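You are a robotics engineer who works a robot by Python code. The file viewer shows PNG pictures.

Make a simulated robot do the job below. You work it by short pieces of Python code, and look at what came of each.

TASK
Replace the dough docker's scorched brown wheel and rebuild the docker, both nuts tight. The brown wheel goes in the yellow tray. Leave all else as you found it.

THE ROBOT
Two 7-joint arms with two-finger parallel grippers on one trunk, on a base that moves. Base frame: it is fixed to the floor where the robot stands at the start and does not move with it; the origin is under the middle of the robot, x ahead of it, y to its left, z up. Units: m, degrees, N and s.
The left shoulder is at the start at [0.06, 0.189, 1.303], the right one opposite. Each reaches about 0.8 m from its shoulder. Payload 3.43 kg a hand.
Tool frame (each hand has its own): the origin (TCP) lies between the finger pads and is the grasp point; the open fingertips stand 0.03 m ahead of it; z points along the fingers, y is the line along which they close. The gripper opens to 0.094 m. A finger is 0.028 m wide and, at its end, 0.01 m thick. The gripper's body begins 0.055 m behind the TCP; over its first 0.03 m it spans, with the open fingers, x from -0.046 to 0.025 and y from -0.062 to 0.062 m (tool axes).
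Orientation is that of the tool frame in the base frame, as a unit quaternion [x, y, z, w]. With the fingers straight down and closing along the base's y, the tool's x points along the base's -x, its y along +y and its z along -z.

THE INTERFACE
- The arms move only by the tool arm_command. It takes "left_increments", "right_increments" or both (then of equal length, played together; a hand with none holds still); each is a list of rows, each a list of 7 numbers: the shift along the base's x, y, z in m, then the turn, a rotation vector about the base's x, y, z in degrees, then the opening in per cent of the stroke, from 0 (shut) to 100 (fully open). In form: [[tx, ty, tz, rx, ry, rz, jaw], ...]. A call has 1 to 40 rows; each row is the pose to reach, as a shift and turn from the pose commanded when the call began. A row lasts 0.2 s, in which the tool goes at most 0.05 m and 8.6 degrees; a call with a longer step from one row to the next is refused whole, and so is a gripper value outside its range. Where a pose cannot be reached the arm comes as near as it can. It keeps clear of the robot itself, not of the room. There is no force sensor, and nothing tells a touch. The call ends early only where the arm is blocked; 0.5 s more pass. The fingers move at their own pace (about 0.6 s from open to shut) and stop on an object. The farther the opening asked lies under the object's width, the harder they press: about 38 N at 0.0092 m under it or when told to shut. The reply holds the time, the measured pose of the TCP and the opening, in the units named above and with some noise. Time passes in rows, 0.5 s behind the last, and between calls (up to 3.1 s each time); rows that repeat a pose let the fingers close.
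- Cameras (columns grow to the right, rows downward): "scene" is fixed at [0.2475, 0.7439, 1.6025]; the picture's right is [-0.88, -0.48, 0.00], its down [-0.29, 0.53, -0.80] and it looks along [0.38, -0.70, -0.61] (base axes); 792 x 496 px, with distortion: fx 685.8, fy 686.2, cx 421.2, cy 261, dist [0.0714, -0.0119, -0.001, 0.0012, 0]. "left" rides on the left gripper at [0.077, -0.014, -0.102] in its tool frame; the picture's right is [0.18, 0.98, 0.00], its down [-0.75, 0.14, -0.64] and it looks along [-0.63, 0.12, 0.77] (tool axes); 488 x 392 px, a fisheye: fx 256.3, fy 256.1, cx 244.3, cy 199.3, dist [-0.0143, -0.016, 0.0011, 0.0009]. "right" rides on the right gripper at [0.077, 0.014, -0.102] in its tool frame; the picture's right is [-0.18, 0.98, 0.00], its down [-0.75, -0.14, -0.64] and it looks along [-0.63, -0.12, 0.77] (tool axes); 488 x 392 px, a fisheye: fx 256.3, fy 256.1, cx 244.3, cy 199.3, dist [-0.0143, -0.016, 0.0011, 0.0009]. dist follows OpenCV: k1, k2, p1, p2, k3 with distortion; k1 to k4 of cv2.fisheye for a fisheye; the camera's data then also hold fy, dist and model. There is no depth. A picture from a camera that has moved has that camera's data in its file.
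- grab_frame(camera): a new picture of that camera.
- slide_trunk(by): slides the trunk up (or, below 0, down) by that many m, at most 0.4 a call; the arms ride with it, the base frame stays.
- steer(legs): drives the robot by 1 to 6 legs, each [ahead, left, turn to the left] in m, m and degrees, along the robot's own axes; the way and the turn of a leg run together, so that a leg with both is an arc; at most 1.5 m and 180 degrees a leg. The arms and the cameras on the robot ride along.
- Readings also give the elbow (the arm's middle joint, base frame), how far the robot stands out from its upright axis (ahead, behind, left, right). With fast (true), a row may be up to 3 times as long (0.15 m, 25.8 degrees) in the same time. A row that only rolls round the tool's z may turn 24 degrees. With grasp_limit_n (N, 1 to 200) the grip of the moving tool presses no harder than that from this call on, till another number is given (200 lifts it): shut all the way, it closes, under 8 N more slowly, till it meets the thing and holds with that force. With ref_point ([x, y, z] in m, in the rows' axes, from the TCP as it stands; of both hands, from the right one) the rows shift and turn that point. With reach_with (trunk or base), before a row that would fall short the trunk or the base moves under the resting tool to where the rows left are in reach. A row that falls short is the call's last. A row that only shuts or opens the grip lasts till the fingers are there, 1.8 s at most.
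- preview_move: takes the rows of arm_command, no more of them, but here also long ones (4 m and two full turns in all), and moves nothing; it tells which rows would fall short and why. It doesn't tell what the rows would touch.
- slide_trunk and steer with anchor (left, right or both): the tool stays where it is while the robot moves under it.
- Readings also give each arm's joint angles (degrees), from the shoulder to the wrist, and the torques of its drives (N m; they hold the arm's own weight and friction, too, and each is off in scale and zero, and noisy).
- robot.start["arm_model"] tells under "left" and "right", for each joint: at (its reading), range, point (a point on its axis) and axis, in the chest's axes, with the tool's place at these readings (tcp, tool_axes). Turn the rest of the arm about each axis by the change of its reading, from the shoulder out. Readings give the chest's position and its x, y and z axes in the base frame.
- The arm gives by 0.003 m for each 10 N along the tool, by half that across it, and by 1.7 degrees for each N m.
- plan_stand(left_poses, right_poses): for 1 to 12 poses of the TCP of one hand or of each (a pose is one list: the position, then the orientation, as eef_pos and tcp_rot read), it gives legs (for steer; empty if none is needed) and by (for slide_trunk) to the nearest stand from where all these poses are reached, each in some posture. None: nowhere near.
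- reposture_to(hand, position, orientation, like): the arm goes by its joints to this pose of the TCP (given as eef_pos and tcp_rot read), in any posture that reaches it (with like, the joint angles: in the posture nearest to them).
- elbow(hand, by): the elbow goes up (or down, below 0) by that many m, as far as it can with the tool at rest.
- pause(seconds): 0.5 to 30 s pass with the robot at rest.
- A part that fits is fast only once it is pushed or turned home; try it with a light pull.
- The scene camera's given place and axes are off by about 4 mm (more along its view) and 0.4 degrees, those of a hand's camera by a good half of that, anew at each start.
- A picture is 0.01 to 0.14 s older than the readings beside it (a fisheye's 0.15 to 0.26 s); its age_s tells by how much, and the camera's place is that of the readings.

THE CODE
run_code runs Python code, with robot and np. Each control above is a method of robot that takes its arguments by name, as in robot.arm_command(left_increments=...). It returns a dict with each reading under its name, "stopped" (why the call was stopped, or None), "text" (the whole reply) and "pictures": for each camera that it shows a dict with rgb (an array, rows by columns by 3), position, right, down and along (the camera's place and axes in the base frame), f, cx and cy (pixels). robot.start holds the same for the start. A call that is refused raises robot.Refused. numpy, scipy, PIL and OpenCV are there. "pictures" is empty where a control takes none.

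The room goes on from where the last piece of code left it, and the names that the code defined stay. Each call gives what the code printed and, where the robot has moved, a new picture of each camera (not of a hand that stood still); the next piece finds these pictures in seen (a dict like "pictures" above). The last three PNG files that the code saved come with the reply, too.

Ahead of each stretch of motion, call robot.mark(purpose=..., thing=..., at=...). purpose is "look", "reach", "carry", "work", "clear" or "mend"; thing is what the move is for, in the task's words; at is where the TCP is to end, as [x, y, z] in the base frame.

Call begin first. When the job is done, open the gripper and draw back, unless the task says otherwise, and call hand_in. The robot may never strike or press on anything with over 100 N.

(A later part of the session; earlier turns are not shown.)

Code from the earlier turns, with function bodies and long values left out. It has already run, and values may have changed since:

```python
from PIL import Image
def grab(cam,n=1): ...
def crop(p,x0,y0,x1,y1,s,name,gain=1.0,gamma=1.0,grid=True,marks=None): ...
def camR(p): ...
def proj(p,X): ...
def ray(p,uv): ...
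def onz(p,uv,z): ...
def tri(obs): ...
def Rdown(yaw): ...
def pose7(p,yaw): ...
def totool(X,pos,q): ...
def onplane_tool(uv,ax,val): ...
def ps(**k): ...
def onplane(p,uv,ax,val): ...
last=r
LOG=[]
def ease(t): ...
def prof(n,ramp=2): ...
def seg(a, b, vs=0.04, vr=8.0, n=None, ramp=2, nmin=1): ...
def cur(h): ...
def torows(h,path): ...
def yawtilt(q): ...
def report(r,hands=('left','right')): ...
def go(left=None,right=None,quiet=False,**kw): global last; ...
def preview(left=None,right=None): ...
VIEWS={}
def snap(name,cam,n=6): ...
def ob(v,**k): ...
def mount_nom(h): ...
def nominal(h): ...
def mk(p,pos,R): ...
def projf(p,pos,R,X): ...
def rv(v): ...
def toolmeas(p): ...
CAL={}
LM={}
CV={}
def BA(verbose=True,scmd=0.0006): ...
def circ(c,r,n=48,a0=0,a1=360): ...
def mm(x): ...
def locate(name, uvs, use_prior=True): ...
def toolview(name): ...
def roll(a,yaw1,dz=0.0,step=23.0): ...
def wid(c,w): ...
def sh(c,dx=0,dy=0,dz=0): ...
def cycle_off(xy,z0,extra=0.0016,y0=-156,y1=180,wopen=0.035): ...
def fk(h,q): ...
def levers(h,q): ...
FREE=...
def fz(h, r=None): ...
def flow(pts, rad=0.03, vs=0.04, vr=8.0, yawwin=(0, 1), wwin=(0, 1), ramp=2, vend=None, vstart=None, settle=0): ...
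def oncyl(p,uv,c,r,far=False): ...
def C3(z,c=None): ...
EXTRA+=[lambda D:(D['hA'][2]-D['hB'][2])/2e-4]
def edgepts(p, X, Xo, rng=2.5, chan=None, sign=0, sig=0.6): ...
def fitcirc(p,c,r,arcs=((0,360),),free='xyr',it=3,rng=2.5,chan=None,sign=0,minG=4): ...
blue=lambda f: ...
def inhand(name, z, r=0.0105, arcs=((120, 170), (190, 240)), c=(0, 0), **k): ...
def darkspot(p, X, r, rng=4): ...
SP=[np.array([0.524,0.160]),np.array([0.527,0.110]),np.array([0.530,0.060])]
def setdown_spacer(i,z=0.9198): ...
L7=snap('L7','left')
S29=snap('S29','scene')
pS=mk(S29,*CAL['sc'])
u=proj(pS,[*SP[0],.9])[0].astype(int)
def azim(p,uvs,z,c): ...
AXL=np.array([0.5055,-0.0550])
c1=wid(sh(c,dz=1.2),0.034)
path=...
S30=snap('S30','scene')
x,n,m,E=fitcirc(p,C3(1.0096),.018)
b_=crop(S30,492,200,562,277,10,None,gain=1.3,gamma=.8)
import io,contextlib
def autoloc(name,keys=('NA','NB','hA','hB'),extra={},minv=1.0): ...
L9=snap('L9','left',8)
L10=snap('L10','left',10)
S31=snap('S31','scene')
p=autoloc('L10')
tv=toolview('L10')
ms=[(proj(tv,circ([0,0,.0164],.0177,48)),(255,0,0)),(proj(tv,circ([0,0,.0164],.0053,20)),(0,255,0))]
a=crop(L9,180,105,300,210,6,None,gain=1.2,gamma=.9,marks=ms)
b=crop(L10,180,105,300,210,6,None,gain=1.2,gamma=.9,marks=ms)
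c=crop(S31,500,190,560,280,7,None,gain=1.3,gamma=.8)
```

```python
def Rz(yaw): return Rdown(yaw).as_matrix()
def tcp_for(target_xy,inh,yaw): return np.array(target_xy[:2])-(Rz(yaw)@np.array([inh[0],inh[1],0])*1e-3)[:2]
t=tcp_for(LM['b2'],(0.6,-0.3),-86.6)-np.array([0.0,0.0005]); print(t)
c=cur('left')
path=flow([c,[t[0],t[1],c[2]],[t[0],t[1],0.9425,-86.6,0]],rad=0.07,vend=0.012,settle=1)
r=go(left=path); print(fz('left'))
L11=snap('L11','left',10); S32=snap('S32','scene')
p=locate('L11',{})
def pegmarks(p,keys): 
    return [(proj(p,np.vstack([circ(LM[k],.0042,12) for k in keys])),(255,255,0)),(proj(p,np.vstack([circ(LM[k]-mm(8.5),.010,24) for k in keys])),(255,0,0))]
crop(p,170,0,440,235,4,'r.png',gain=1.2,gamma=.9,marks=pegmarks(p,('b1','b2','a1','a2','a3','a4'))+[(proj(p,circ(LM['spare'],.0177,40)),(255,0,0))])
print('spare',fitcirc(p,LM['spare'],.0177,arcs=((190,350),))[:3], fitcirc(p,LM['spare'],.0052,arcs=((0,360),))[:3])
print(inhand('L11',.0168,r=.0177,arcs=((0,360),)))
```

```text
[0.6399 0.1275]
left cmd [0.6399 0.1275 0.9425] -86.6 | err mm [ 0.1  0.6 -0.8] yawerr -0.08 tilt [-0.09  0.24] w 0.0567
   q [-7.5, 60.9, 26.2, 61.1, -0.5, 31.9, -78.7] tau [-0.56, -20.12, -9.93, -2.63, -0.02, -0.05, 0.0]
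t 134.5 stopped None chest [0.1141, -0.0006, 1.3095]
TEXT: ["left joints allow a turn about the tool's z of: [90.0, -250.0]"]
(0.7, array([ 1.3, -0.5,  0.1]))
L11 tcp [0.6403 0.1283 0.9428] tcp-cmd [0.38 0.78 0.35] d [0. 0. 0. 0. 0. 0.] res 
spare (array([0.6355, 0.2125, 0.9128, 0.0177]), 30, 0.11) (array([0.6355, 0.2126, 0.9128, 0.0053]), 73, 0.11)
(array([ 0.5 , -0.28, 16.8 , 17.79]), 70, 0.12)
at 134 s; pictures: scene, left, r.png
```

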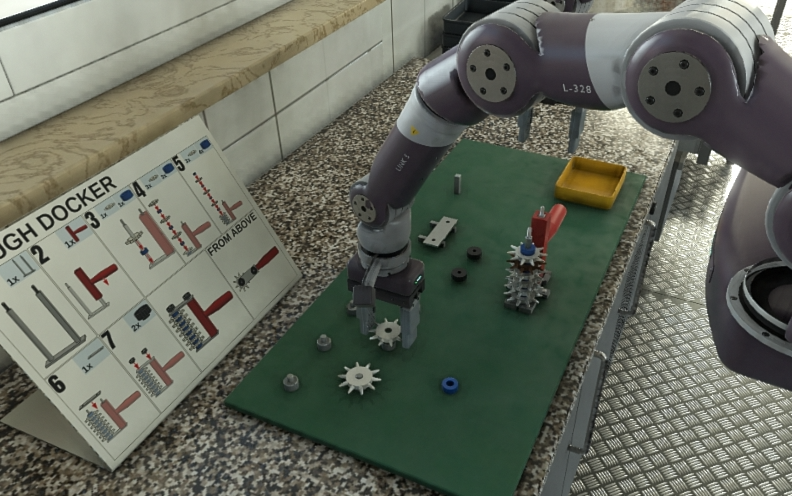

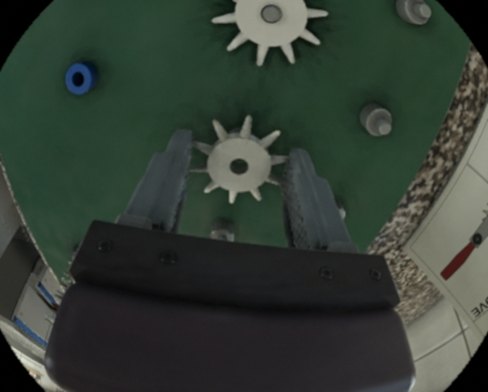

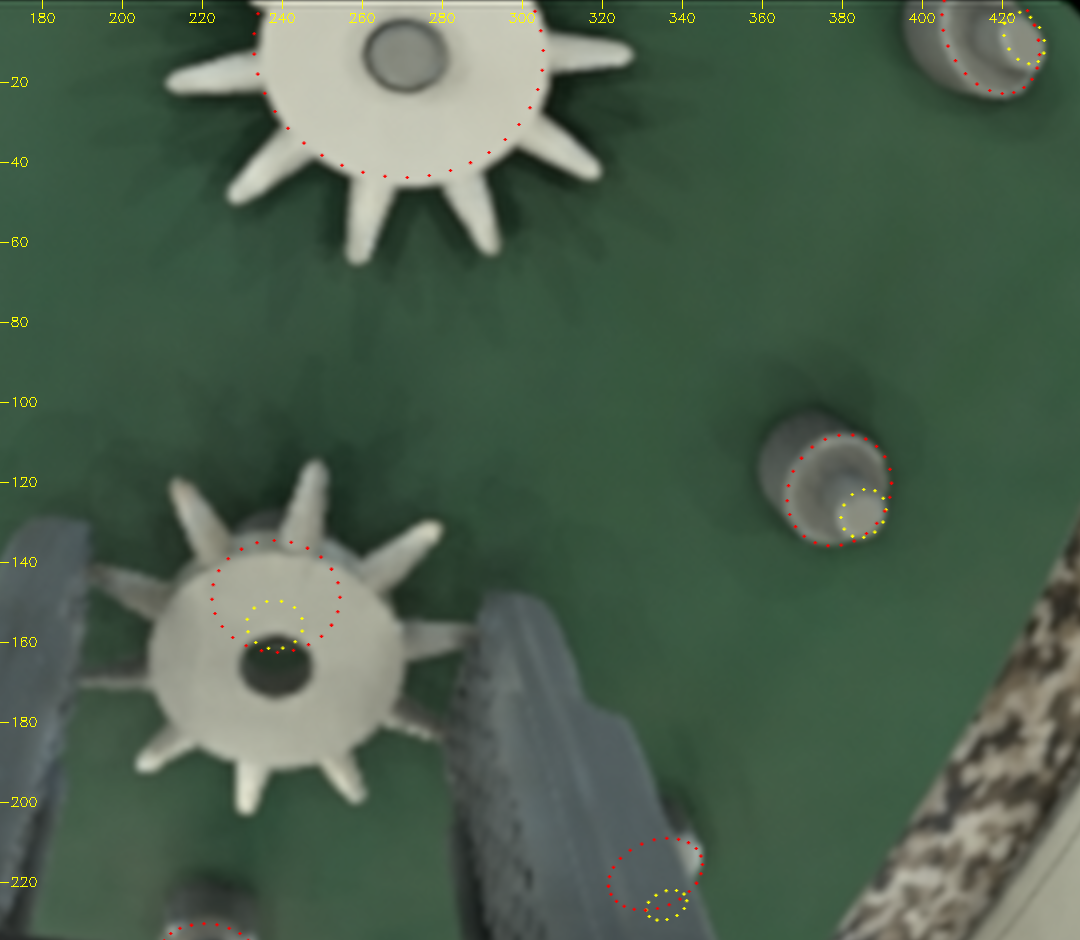

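```python
a=crop(L7,355,85,488,285,5,None,gain=1.5,gamma=.8); b=crop(S32,365,305,410,355,20,None,gain=1.3,gamma=.8)
Image.fromarray(np.hstack([a,b])).save('r.png')
x,n,m,E=fitcirc(CV['L11'],LM['spare'],.0052); uS=proj(CV['L11'],x[:3])[0]; print(uS)
pS=mk(S32,*CAL['sc'])
print('wheel by scene',fitcirc(pS,[.640,.129,.9260],.0177,arcs=((150,390),))[:3],fitcirc(pS,[.640,.129,.9260],.0052)[:3])
print('spare by scene',fitcirc(CV['S0'],LM['spare'],.0177,arcs=((150,390),))[:3],fitcirc(CV['S0'],LM['spare'],.0052)[:3])
```

```text
[271.0695  13.4619]
wheel by scene (array([0.6379, 0.1291, 0.926 , 0.0179]), 46, 0.12) (array([0.6377, 0.1296, 0.926 , 0.005 ]), 73, 0.0)
spare by scene (array([0.6338, 0.2138, 0.9128, 0.018 ]), 45, 0.14) (array([0.6336, 0.214 , 0.9128, 0.0054]), 73, 0.01)
at 134 s; pictures: r.png
```

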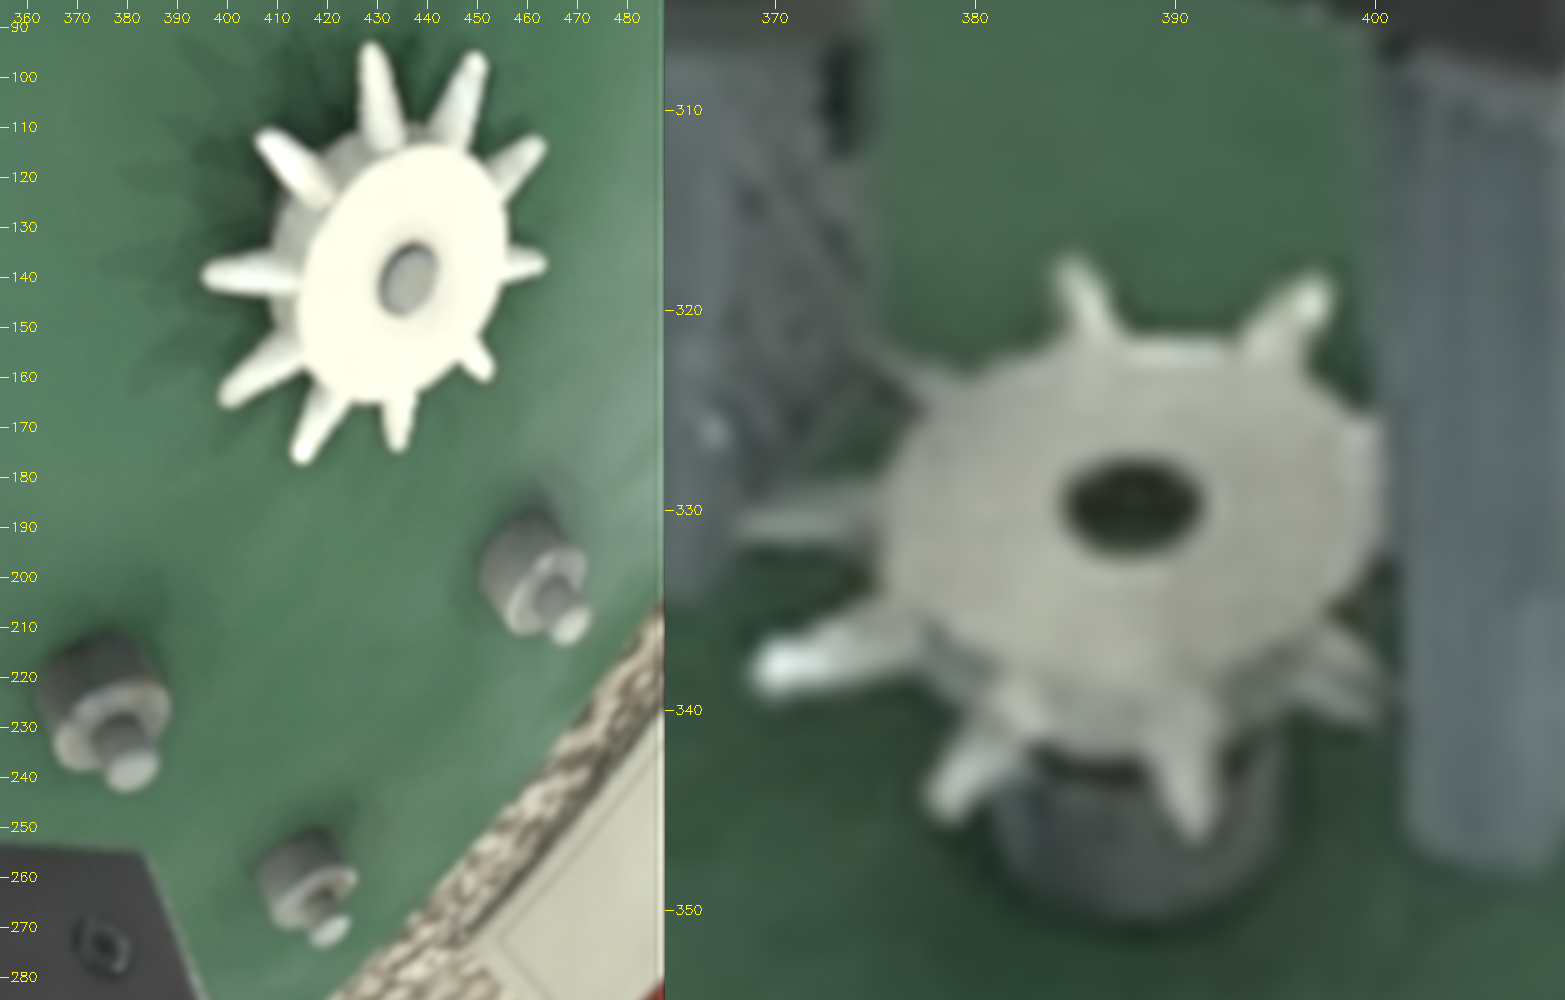

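```python
VIEWS['L7']['free']=False
ob('L11',spare=(271.05,13.45,.2),a3=(385,128.5,.5),a4=(425.3,9.5,.6))
ob('L7',spare=(436.1,140.3,.3),b2=(380.7,238.3,.4),a3=(468.6,209.3,.4),a2=(420.3,270.5,.4))
ob('L4',NA=(342.1,134.6,.25),NB=(323.3,183.0,.25),hA=(374.9,191.0,.25),hB=(356.4,224.6,.25))
ob('L6',NA=(335.8,122.6,.25),NB=(319.6,168.4,.25),hA=(368.7,176.9,.25),hB=(351.8,210.0,.25))
def grid(D):
    ks=['b1','b2','spare','a1','a2','a3','a4']; G=np.array([[1,0,0],[1,1,0],[1,2,0],[1,-.5,1],[1,.5,1],[1,1.5,1],[1,2.5,1]],float)
    Y=np.array([D[k][:2] for k in ks]); return ((Y-G@np.linalg.lstsq(G,Y,rcond=None)[0])/2e-4).ravel()
EXTRA.append(grid)
with contextlib.redirect_stdout(io.StringIO()) as f: BA(1)
print('\n'.join(l for l in f.getvalue().split('\n') if l.split(' ')[0] in('cost','scene','left','right','tip','off','L7','L11','A','B','b1','b2','spare','a3','NA','NB')))
print(inhand('L11',.0168,r=.0177,arcs=((0,360),)))
pS=mk(S32,*CAL['sc']); T=CAL['T']['L11']; ih=inhand('L11',.0168,r=.0177,arcs=((0,360),))[0]
w=T[0]+T[1]@ih[:3]*1e-3; print('wheel by hand',w,'scene',fitcirc(pS,w,.0177,arcs=((150,390),))[:3], 'b2',LM['b2'])
```

```text
cost 93.14571187576783 n 481 213
scene [-3.1297 -4.5034 -2.9095  0.1655 -0.3672  0.0248] 
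left [ 0.3781  2.4121 -1.8339 -0.215  -0.0316 -0.1363] [0.4128 0.3374 1.2824 0.0883 0.0856 0.0874] 
right [-2.6585  0.1029  1.0518 -0.073  -0.0689  0.0663] [0.3911 0.2624 1.2762 0.07   0.096  0.0769] 
tip [-0.339   0.5055  0.8209] [0.4047 0.227  1.4471] 
off {'left': array([0.0702, 0.4293, 0.2053]), 'right': array([-0.2816,  0.7106,  0.861 ])}
L11 d [-0.28  0.36  0.18  0.01 -0.01 -0.01] tcp-cmd [0.1 1.1 0.5]
L7 d [-0.12 -0.2   0.08 -0.01 -0.01 -0.  ] tcp-cmd [0.9 0.7 2.5]
A [ 0.5057 -0.0539  1.0374] [0.27 0.3  1.3 ]
B [ 0.5094 -0.1159  1.0373] [0.27 0.28 1.3 ]
NA [ 0.6184 -0.0611  0.9069] [0.3  0.29 1.35]
NB [ 0.6219 -0.1262  0.9069] [0.3  0.27 1.35]
a3 [0.7224 0.1736 0.9131] [0.54 0.48 1.37]
b1 [0.6454 0.0441 0.9132] [0.42 0.44 1.37]
b2 [0.6402 0.1287 0.9131] [0.4  0.42 1.37]
spare [0.6352 0.2135 0.9122] [0.42 0.43 1.38]
(array([ 0.78, -0.27, 16.8 , 17.82]), 70, 0.13)
wheel by hand [0.6397 0.1295 0.9262] scene (array([0.6379, 0.1299, 0.9262, 0.0179]), 46, 0.12) b2 [0.6402 0.1287 0.9131]
at 134 s; pictures: none, as the robot has not moved
```

```python
FREE['left']+=[(L['r']['left_joint angles'],L['r']['left_joint torques']) for L in LOG[-1:]]
c=cur('left'); b=sh(c,0.8,-0.7,-8.8)
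r=go(left=[sh(c,0.8,-0.7,-2),sh(c,0.8,-0.7,-5.5),b]); f=fz('left'); print(f)
if f[0]>-4:
    b=b.copy(); b[2]=0.9283
    r=go(left=seg(cur('left'),b,n=2)+[b]); print(fz('left'))
L12=snap('L12','left',8); S33=snap('S33','scene')
print(inhand('L12',.0168,r=.0177,arcs=((0,360),)))
a=crop(L12,180,105,300,210,6,None,gain=1.2,gamma=.9); b=crop(S33,360,305,420,368,10,None,gain=1.3,gamma=.8)
Image.fromarray(np.hstack([a,b])).save('r.png')
```

```text
left cmd [0.6407 0.1268 0.9337] -86.6 | err mm [-0.   1.7 -0.2] yawerr -0.08 tilt [-0.09  0.24] w 0.0567
   q [-7.5, 62.6, 25.9, 59.9, -0.5, 31.6, -78.7] tau [-0.57, -20.84, -9.6, -2.49, -0.05, -0.05, 0.02]
t 135.3 stopped None chest [0.1142, -0.0005, 1.3095]
TEXT: ["left joints allow a turn about the tool's z of: [90.0, -250.0]"]
(1.1, array([ 2.6, -1.3, -0.7]))
left cmd [0.6407 0.1268 0.9283] -86.6 | err mm [-0.1  0.5  0.8] yawerr -0.08 tilt [-0.09  0.24] w 0.0567
   q [-7.4, 63.5, 25.7, 59.3, -0.4, 31.6, -78.8] tau [-0.24, -17.18, -8.91, -2.45, -0.1, -0.14, 0.02]
t 136.1 stopped None chest [0.1128, 0.0001, 1.3098]
TEXT: ["left joints allow a turn about the tool's z of: [90.0, -250.0]"]
(-4.3, array([-5.2, -3.3, -0.8]))
(array([ 0.77, -0.27, 16.8 , 17.86]), 69, 0.13)
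at 136 s; pictures: scene, left, r.png
```

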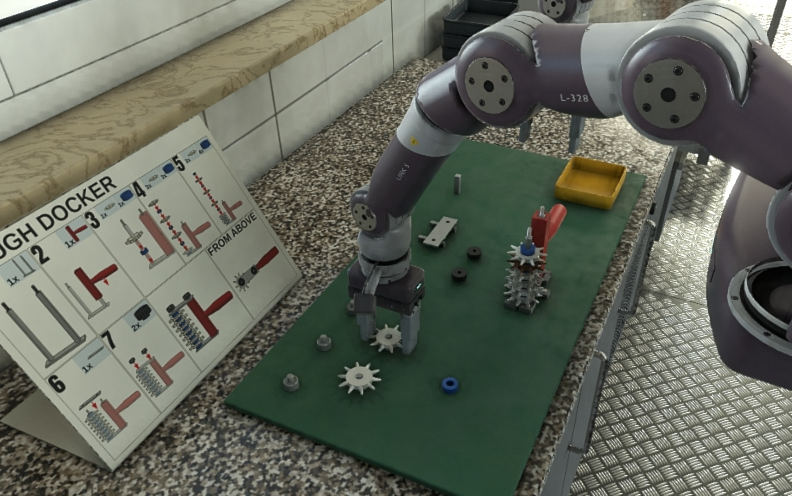

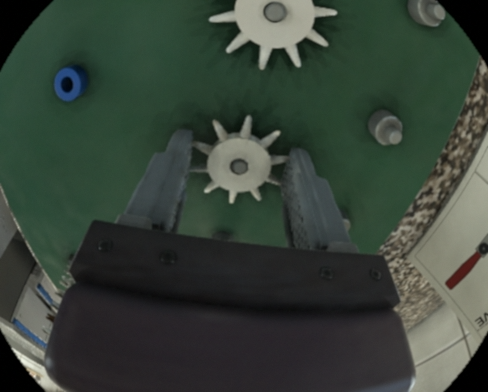

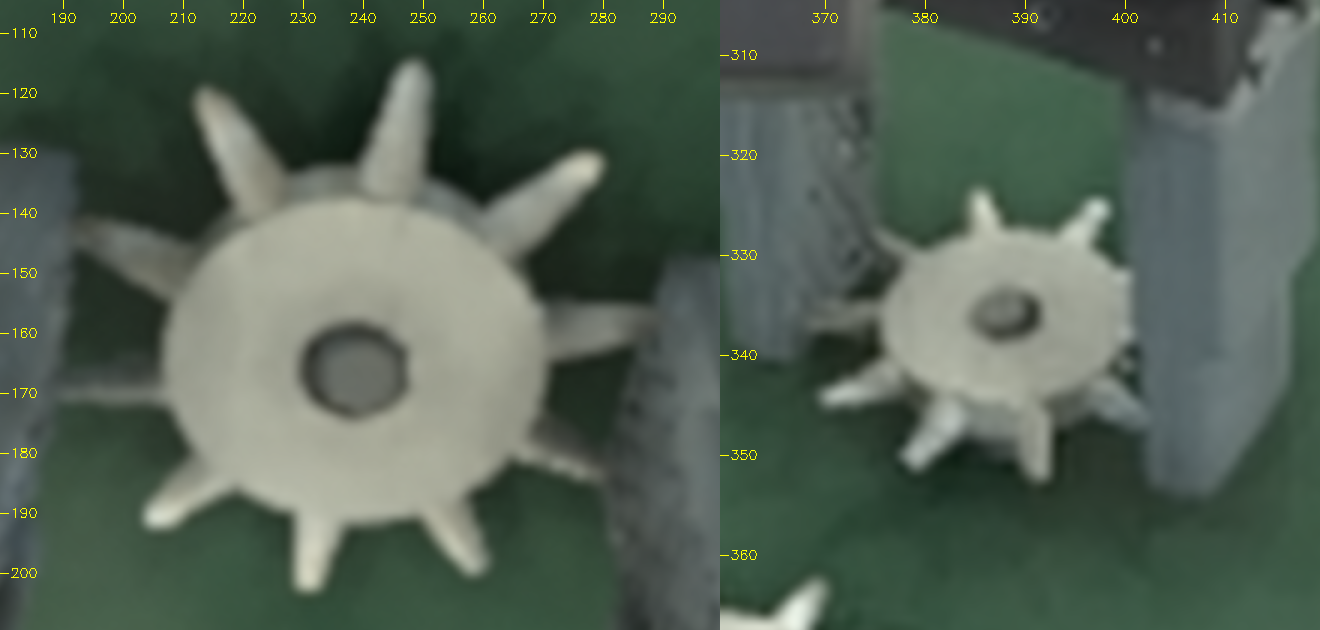

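```python
YW=-86.6
def to_stack(zcmd,w,wopen,xy=(0.5058,-0.0550),ztop=1.075,dz0=1.0):
    c=cur('left'); c1=wid(sh(c,dz=dz0),wopen)
    path=[c1]+flow([c1,[c[0],c[1],ztop],[xy[0],xy[1],ztop],[xy[0],xy[1],zcmd,YW,w]],rad=[0.06,0.022],wwin=(.12,.6),vend=0.01,settle=1)
    r=go(left=path); print(fz('left')); return r
def show_spacer(name,sname,zt=0.0195):
    p=autoloc(name); x,n,m=inhand(name,zt,arcs=((95,160),(200,265)),chan=blue,sign=-1,r=.0107,free='xy',rng=4); print('spacer in tool',x,n,m)
    tv=toolview(name)
    a=crop(VIEWS[name],200,120,285,200,7,None,gain=1.3,gamma=.8,marks=[(proj(tv,circ([0,0,zt],.0107,36)),(0,255,0)),(proj(tv,circ(x[:3]*1e-3,.0107,36)),(255,0,0))])
    b_=crop(VIEWS[sname],498,205,562,285,7,None,gain=1.3,gamma=.8)
    Image.fromarray(np.hstack([a,b_])).save('r.png'); return x
robot.mark(purpose="reach",thing="second spacer",at=[0.5057,-0.054,1.021])
r=to_stack(1.0208,0.034,0.068)
L13=snap('L13','left',8); S34=snap('S34','scene'); x=show_spacer('L13','S34')
```

```text
left cmd [ 0.5058 -0.055   1.0208] -86.6 | err mm [ 0.  -1.   3.2] yawerr 0.25 tilt [-0.16 -0.17] w 0.0336
   q [-36.1, 37.7, 33.5, 81.9, 0.4, 26.7, -50.7] tau [-0.53, -17.55, -9.84, -2.36, 0.0, 0.07, 0.01]
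t 139.7 stopped None chest [0.1132, -0.0002, 1.3096]
TEXT: ["left joints allow a turn about the tool's z of: [120.0, -220.0]"]
(1.1, array([1.4, 0.6, 1.3]))
{'NA': [348.3, 144.3], 'hA': [377.5, 202.9]}
L13 tcp [ 0.5052 -0.0551  1.0225] tcp-cmd [-0.63 -0.13  1.74] d [-0.48  0.25 -0.65  0.02  0.04  0.01] res [-0.   0.  -0.1 -0.2]
spacer in tool [ 1.68 -0.08 19.5  10.7 ] 22 0.14
at 140 s; pictures: scene, left, r.png
```

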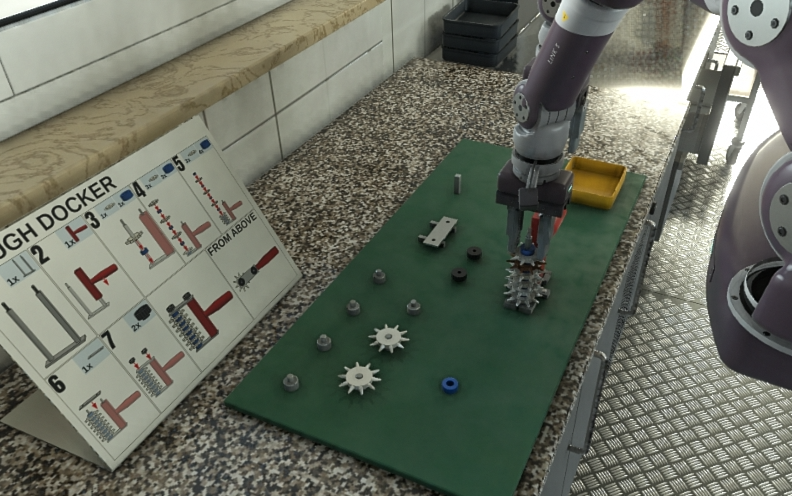

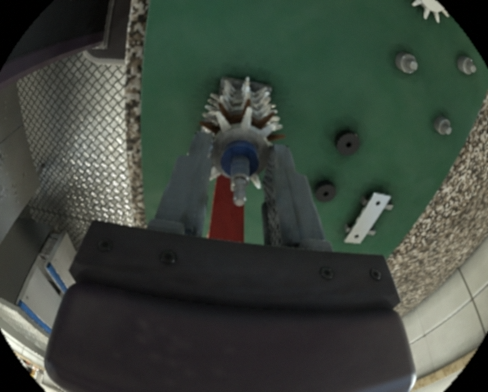

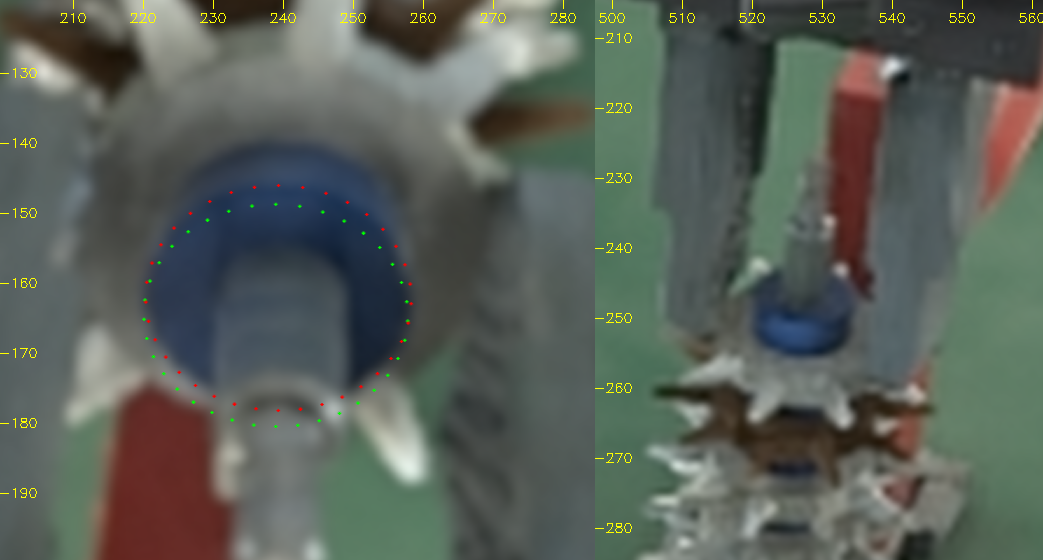

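```python
def lift_and_place_spacer(i,z=0.9203):
    c=cur('left')
    path=flow([c,[c[0],c[1],1.092],[SP[i][0],SP[i][1],1.092],[SP[i][0],SP[i][1],z,YW,0]],rad=[0.022,0.06],vend=0.008,vstart=0.012,settle=1)
    r=go(left=path); print(fz('left')); return r
robot.mark(purpose="carry",thing="second spacer",at=[0.527,0.11,0.921])
b=wid(sh(cur('left'),0.1,0.6,-1.2),0.028)
r=go(left=[b,wid(b,0),wid(b,0)],grasp_limit_n=14); print(fz('left'))
L14=snap('L14','left',6); p=autoloc('L14')
if 0.019<last['left_grip_width']<0.023:
    r=lift_and_place_spacer(1)
    L15=snap('L15','left'); S35=snap('S35','scene')
    pS=mk(S35,*CAL['sc']); u=proj(pS,[*SP[1],.9])[0].astype(int)
    a=crop(L15,200,120,280,190,7,None,gain=1.5,gamma=.8); c=crop(S35,u[0]-32,u[1]-35,u[0]+32,u[1]+35,7,None,gain=1.5,gamma=.8)
    Image.fromarray(np.hstack([a,c])).save('r.png')
```

```text
left cmd [ 0.5059 -0.0544  1.0196] -86.6 | err mm [-0.5 -0.7  2.7] yawerr -0.16 tilt [0.07 0.25] w 0.021
   q [-36.1, 38.0, 33.5, 81.6, -0.3, 26.8, -50.3] tau [-0.07, -15.88, -9.24, -2.19, -0.06, 0.15, 0.03]
t 141.9 stopped None chest [0.1131, -0.0003, 1.3097]
TEXT: ["left joints allow a turn about the tool's z of: [120.0, -220.0]"]
(-2.0, array([-2.7, -1.3,  0.3]))
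{'NA': [347.9, 144.7], 'NB': [325.5, 194.1], 'hA': [377.6, 202.9]}
L14 tcp [ 0.5058 -0.0551  1.0215] tcp-cmd [-0.14 -0.67  1.94] d [-0.06 -0.19  0.12 -0.01 -0.01 -0.01] res [-0.  -0.  -0.  -0.  -0.   0.1]
left cmd [0.527  0.11   0.9203] -86.6 | err mm [-0.5  1.5  0.9] yawerr -0.16 tilt [0.07 0.25] w 0.021
   q [-12.5, 47.4, 41.3, 80.1, -0.8, 11.2, -73.4] tau [-0.01, -15.19, -8.04, -1.76, -0.02, -0.18, 0.0]
t 145.5 stopped None chest [0.1128, 0.0002, 1.3098]
TEXT: ["left joints allow a turn about the tool's z of: [100.0, -240.0]"]
(-0.9, array([-2.7,  0.9, 15.5]))
at 146 s; pictures: scene, left, r.png
```

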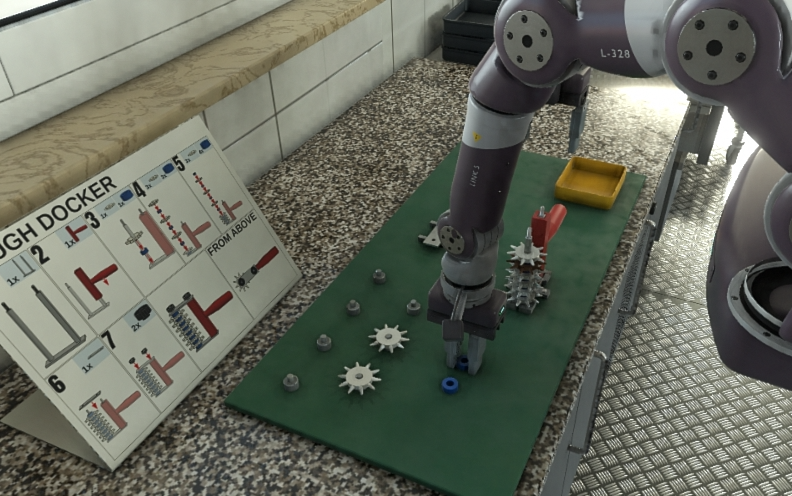

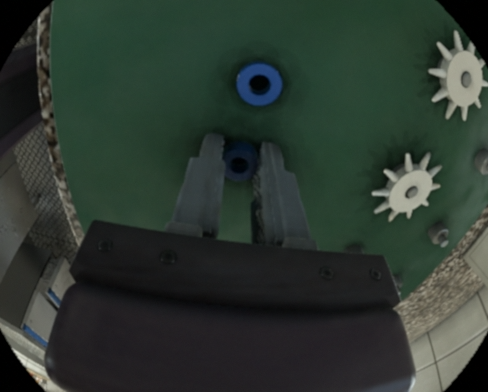

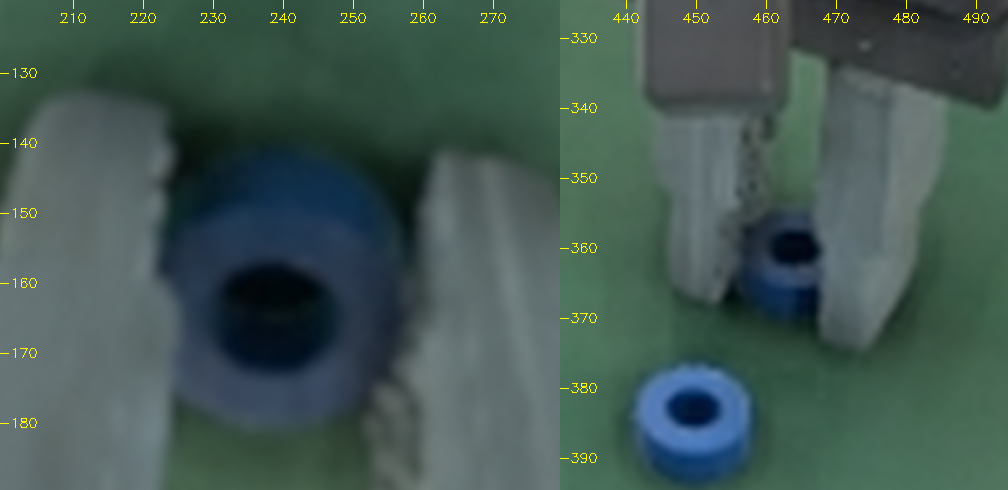

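```python
def show_wheel(name,sname,ztop,box=(490,205,565,295)):
    p=autoloc(name); T=p['T']; zt=T[0][2]-ztop
    x,n,m=inhand(name,zt,r=.0178,arcs=((0,360),),free='xy',rng=4); print('wheel in tool',x,n,m,'world',T[0]+T[1]@x[:3]*1e-3)
    tv=toolview(name); sp=np.array([[x[0]*1e-3+.030*np.cos(a),x[1]*1e-3+.030*np.sin(a),zt+.004] for a in np.radians(np.arange(0,360,36))])
    a=crop(VIEWS[name],175,105,305,210,6,None,gain=1.2,gamma=.9,marks=[(proj(tv,circ(x[:3]*1e-3,.0178,48)),(255,0,0)),(proj(tv,sp),(0,255,0))])
    b_=crop(VIEWS[sname],*box,7,None,gain=1.3,gamma=.8)
    Image.fromarray(np.hstack([a,b_])).save('r.png'); return x
robot.mark(purpose="reach",thing="second white wheel",at=[0.5057,-0.054,1.0105])
r=to_stack(1.0095,0.070,0.034,xy=(0.5058,-0.0546))
L16=snap('L16','left',8); S36=snap('S36','scene'); x=show_wheel('L16','S36',0.9935)
```

```text
left cmd [ 0.5058 -0.0546  1.0095] -86.6 | err mm [-0.2 -0.1 -0.3] yawerr -0.16 tilt [0.16 0.17] w 0.0704
   q [-36.2, 39.5, 34.1, 80.8, -0.4, 25.4, -50.0] tau [-0.53, -17.64, -9.4, -2.27, -0.03, -0.06, 0.01]
t 148.9 stopped None chest [0.1133, -0.0003, 1.3096]
TEXT: ["left joints allow a turn about the tool's z of: [120.0, -220.0]"]
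(0.8, array([ 1.4, -0.5,  1.6]))
{'NA': [351.3, 151.0], 'hA': [380.6, 209.5]}
L16 tcp [ 0.5057 -0.0543  1.0093] tcp-cmd [-0.14  0.31 -0.16] d [-0.07  0.46 -0.28  0.01  0.01  0.01] res [ 0.1 -0.1 -0.1 -0. ]
wheel in tool [ 0.45 -0.03 15.84 17.8 ] 56 0.24 world [ 0.5057 -0.0538  0.9935]
at 149 s; pictures: scene, left, r.png
```

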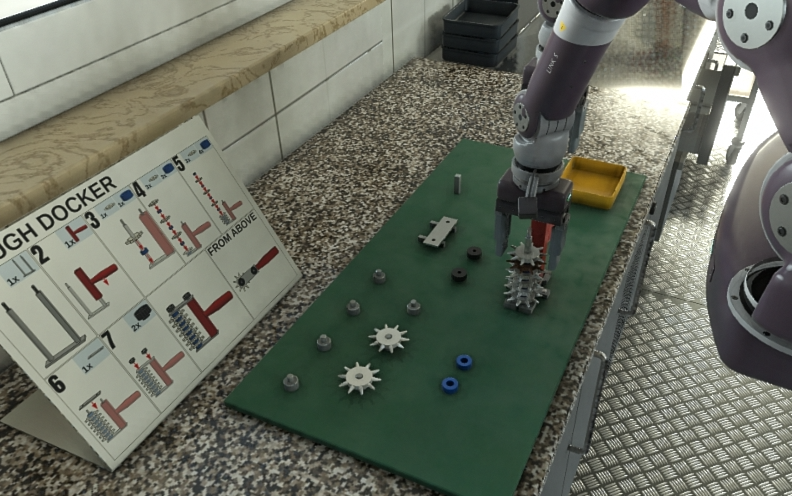

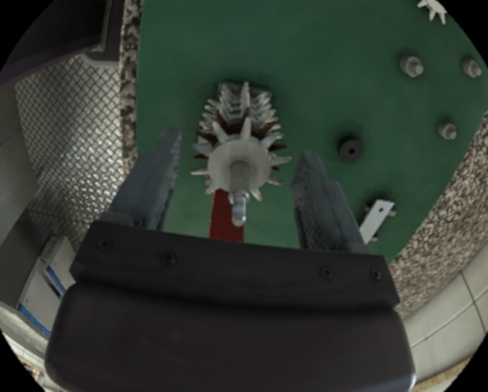

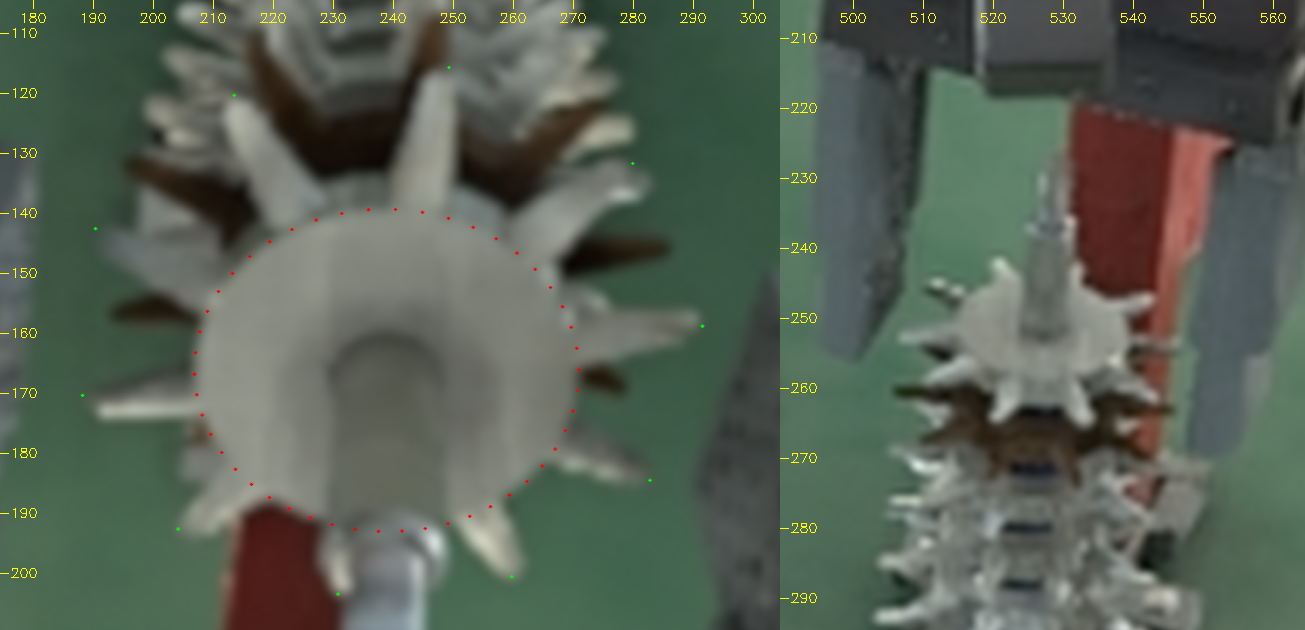

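```python
robot.mark(purpose="carry",thing="second white wheel",at=[0.6454,0.0441,0.9285])
b=wid(sh(cur('left'),0,0,0.6),0.064)
r=go(left=[b,wid(b,0),wid(b,0)],grasp_limit_n=16); print(fz('left'))
L17=snap('L17','left',6); p=autoloc('L17'); ZW2=p['T'][0][2]-0.9935; print(ZW2)
if 0.055<last['left_grip_width']<0.059:
    c=cur('left'); t=(0.6461,0.0425)
    path=flow([c,[c[0],c[1],1.088],[t[0],t[1],1.088],[t[0],t[1],0.9415,YW,0]],rad=[0.022,0.06],vend=0.012,vstart=0.012,settle=1)
    r=go(left=path); print(fz('left'))
    L18=snap('L18','left',10); S37=snap('S37','scene'); p=locate('L18',{})
    print(inhand('L18',ZW2,r=.0178,arcs=((0,360),)))
    a=crop(p,170,0,440,235,3,None,gain=1.2,gamma=.9,marks=pegmarks(p,('b1','b2','a1','a2','a3','a4')))
    b=crop(S37,390,270,437,317,15,None,gain=1.3,gamma=.8)
    Image.fromarray(np.hstack([a,b])).save('r.png')
```

```text
left cmd [ 0.5058 -0.0546  1.0101] -86.6 | err mm [1.  0.9 1.7] yawerr -0.16 tilt [-0.    0.16] w 0.0568
   q [-36.0, 39.4, 33.9, 80.8, -0.2, 26.0, -50.5] tau [0.34, -16.81, -9.75, -2.48, -0.04, 0.12, 0.0]
t 150.7 stopped None chest [0.1132, -0.0003, 1.3096]
TEXT: ["left joints allow a turn about the tool's z of: [120.0, -220.0]"]
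(0.1, array([-0.6,  0.7,  3. ]))
{'NA': [350.7, 149.9], 'hA': [380.0, 208.5]}
L17 tcp [ 0.5068 -0.0546  1.0113] tcp-cmd [1.04 0.03 1.16] d [-1.1  -0.3  -0.43 -0.01  0.03 -0.01] res [-0.2 -0.1 -0.   0.1]
0.01775903936706902
left cmd [0.6461 0.0425 0.9415] -86.6 | err mm [0.6 0.3 1.9] yawerr -0.16 tilt [-0.    0.16] w 0.0568
   q [-17.2, 66.0, 22.4, 54.4, -0.2, 37.1, -69.3] tau [-0.63, -20.85, -10.36, -2.95, -0.02, -0.02, 0.02]
t 154.3 stopped None chest [0.1136, -0.0011, 1.3099]
TEXT: ["left joints allow a turn about the tool's z of: [100.0, -240.0]"]
(0.3, array([ 1. , -0.6, -0.9]))
L18 tcp [0.647  0.0426 0.9429] tcp-cmd [0.87 0.1  1.44] d [0. 0. 0. 0. 0. 0.] res 
(array([ 0.22, -0.23, 17.76, 17.92]), 67, 0.12)
at 154 s; pictures: scene, left, r.png
```

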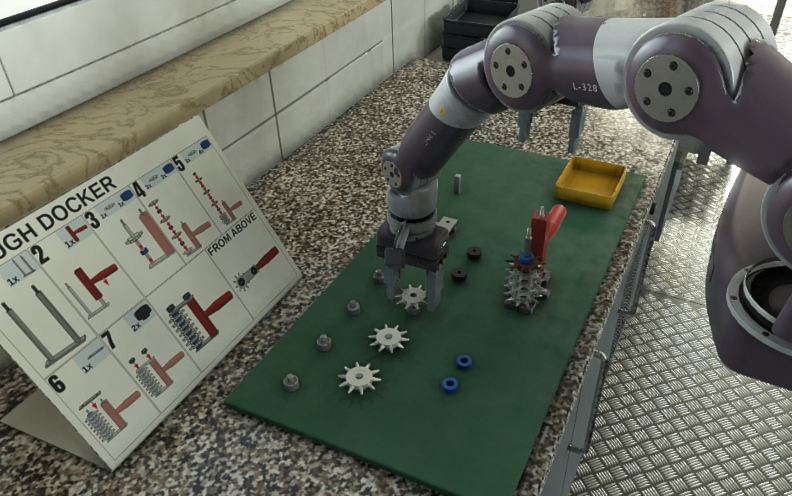

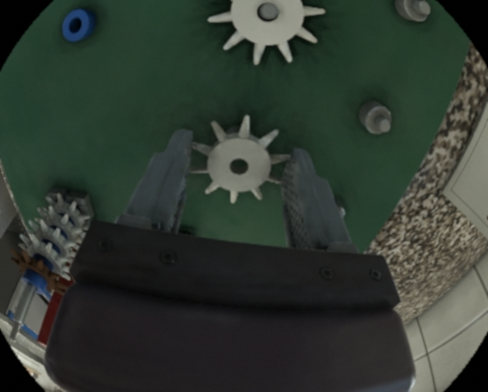

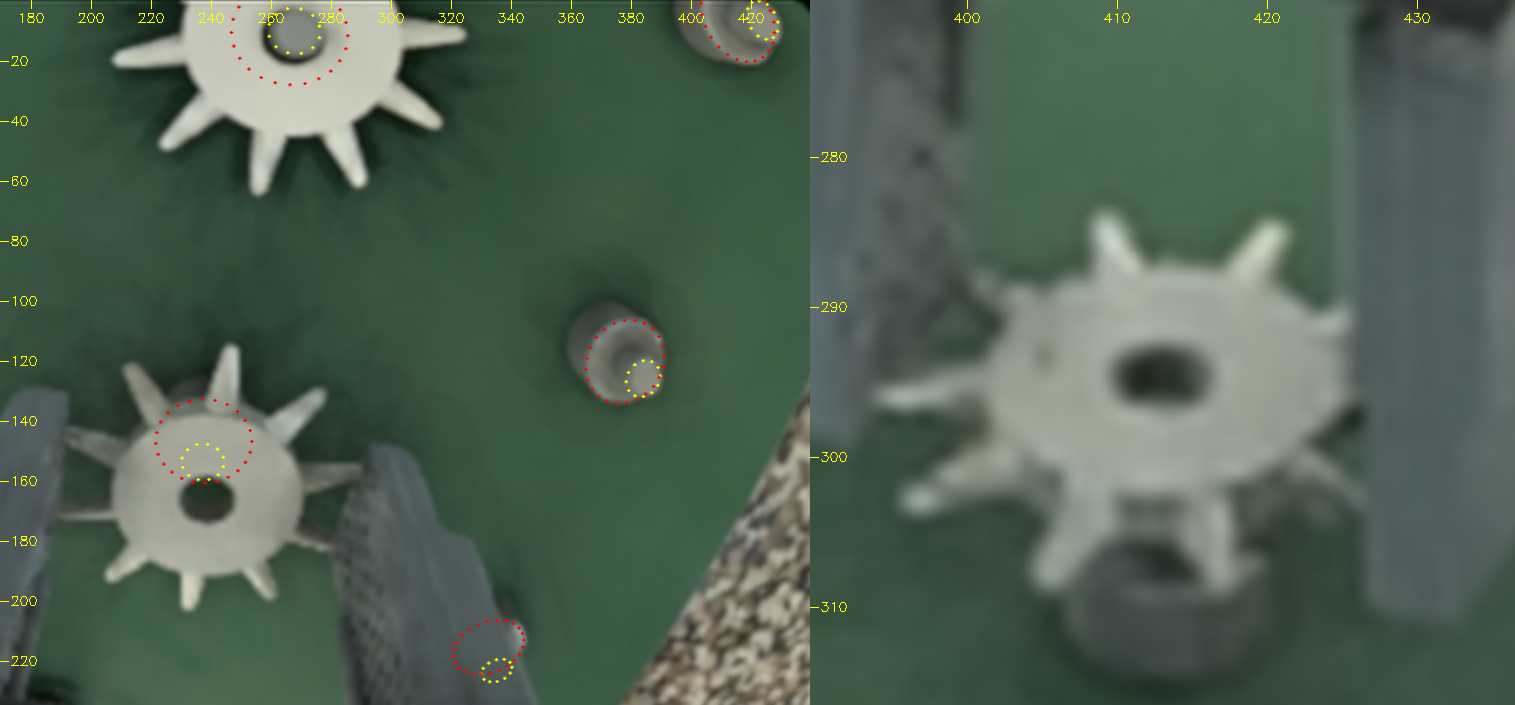

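```python
p=locate('L18',{'b2':(268.2,10.5,.4),'a2':(384.7,126,.5),'a3':(424.5,7,.6)}); T=p['T']
w=T[0]+T[1]@np.array([.22,-.23,17.76])*1e-3; e=(LM['b1']-w)[:2]*1e3; print(w,e)
print('scene',fitcirc(mk(S37,*CAL['sc']),w,.0178,arcs=((150,390),))[:3])
e=np.clip(e*0.8,-1.5,1.5)
c=cur('left'); b=sh(c,e[0],e[1],-7.5)
r=go(left=[sh(c,e[0],e[1],-2),sh(c,e[0],e[1],-5),b]); f=fz('left'); print(f)
if f[0]>-4:
    b=b.copy(); b[2]=0.9290
    r=go(left=seg(cur('left'),b,n=2)+[b]); print(fz('left'))
L19=snap('L19','left',8); S38=snap('S38','scene')
a=crop(L19,180,105,300,210,5,None,gain=1.2,gamma=.9); b=crop(S38,385,270,445,335,8,None,gain=1.3,gamma=.8)
Image.fromarray(np.hstack([a[:520],b])).save('r.png')
```

```text
L18 tcp [0.6466 0.0428 0.9428] tcp-cmd [0.48 0.29 1.32] d [-0.38  0.19 -0.12 -0.    0.01 -0.  ] res [ 0.1 -0.2 -0.3  0.3 -0.2 -0.2]
[0.6463 0.043  0.9251] [-0.9128  1.0095]
scene (array([0.6448, 0.0435, 0.9251, 0.0181]), 45, 0.13)
left cmd [0.6454 0.0433 0.934 ] -86.6 | err mm [ 1.2 -0.   1.4] yawerr -0.16 tilt [-0.09  0.24] w 0.0568
   q [-17.0, 67.3, 22.4, 53.7, -0.2, 36.7, -69.5] tau [-0.11, -20.58, -10.79, -3.1, 0.1, 0.09, -0.01]
t 155.4 stopped None chest [0.1135, -0.0012, 1.3099]
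TEXT: ["left joints allow a turn about the tool's z of: [100.0, -240.0]"]
(0.6, array([0.5, 0.9, 0.2]))
left cmd [0.6454 0.0433 0.929 ] -86.6 | err mm [ 0.4 -0.2  0.6] yawerr -0.16 tilt [0.07 0.25] w 0.0568
   q [-17.1, 68.1, 22.2, 53.1, -0.3, 36.5, -69.4] tau [-0.9, -18.44, -9.38, -2.81, 0.02, -0.05, 0.0]
t 156.0 stopped None chest [0.1134, -0.0011, 1.31]
TEXT: ["left joints allow a turn about the tool's z of: [100.0, -240.0]"]
(-3.5, array([-3.9, -3.1, -1.4]))
at 156 s; pictures: scene, left, r.png
```

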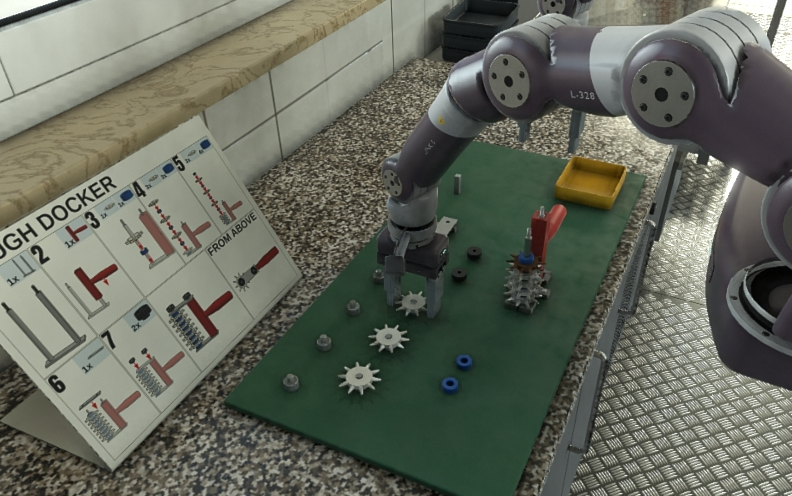

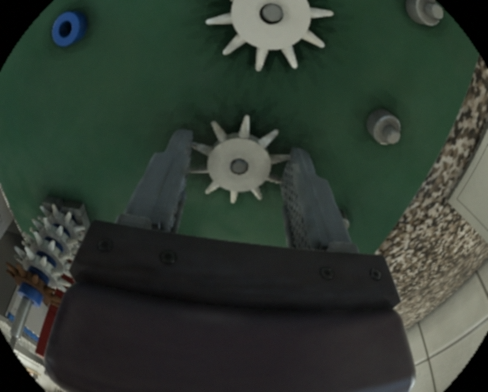

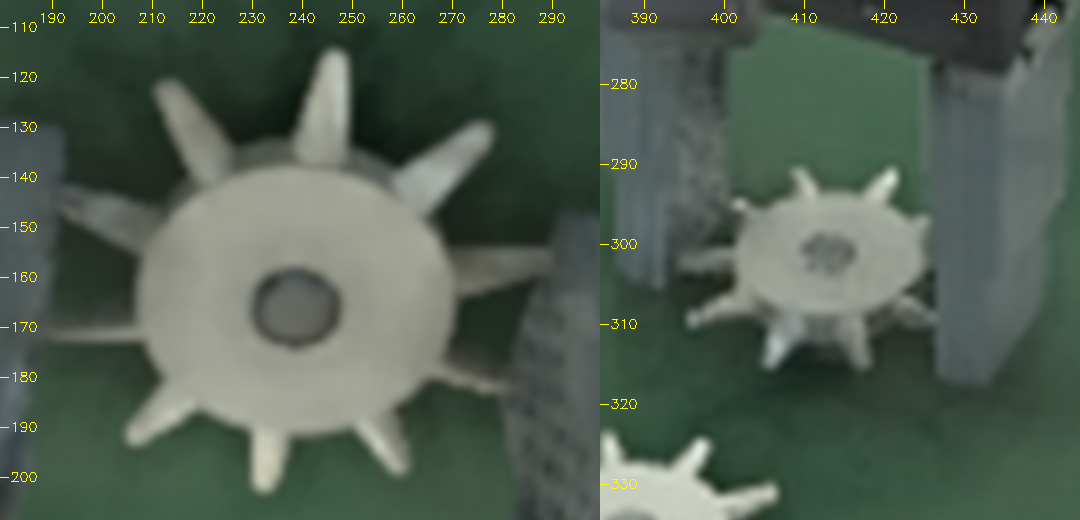

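```python
robot.mark(purpose="reach",thing="third spacer",at=[0.5057,-0.054,1.0057])
r=to_stack(1.0048,0.034,0.068,xy=(0.5058,-0.0544))
L20=snap('L20','left',8); S39=snap('S39','scene'); x=show_spacer('L20','S39',0.0202)
```

```text
left cmd [ 0.5058 -0.0544  1.0048] -86.6 | err mm [0.7 0.3 0. ] yawerr 0.0 tilt [-0.17  0.32] w 0.0349
   q [-36.0, 39.9, 34.4, 80.2, -0.3, 25.7, -50.2] tau [-0.67, -18.14, -9.37, -2.0, -0.03, -0.04, 0.01]
t 159.3 stopped None chest [0.1132, -0.0016, 1.3099]
TEXT: ["left joints allow a turn about the tool's z of: [120.0, -220.0]"]
(1.4, array([ 2.6, -0.4,  0.2]))
{'NA': [351.6, 153.9], 'hA': [380.5, 212.3]}
L20 tcp [ 0.5066 -0.0536  1.0065] tcp-cmd [0.85 0.76 1.75] d [ 0.21  0.04  0.53 -0.01 -0.03 -0.  ] res [-0.  -0.2  0.1  0.3]
spacer in tool [ 0.38  0.19 20.2  10.7 ] 23 0.12
at 159 s; pictures: scene, left, r.png
```

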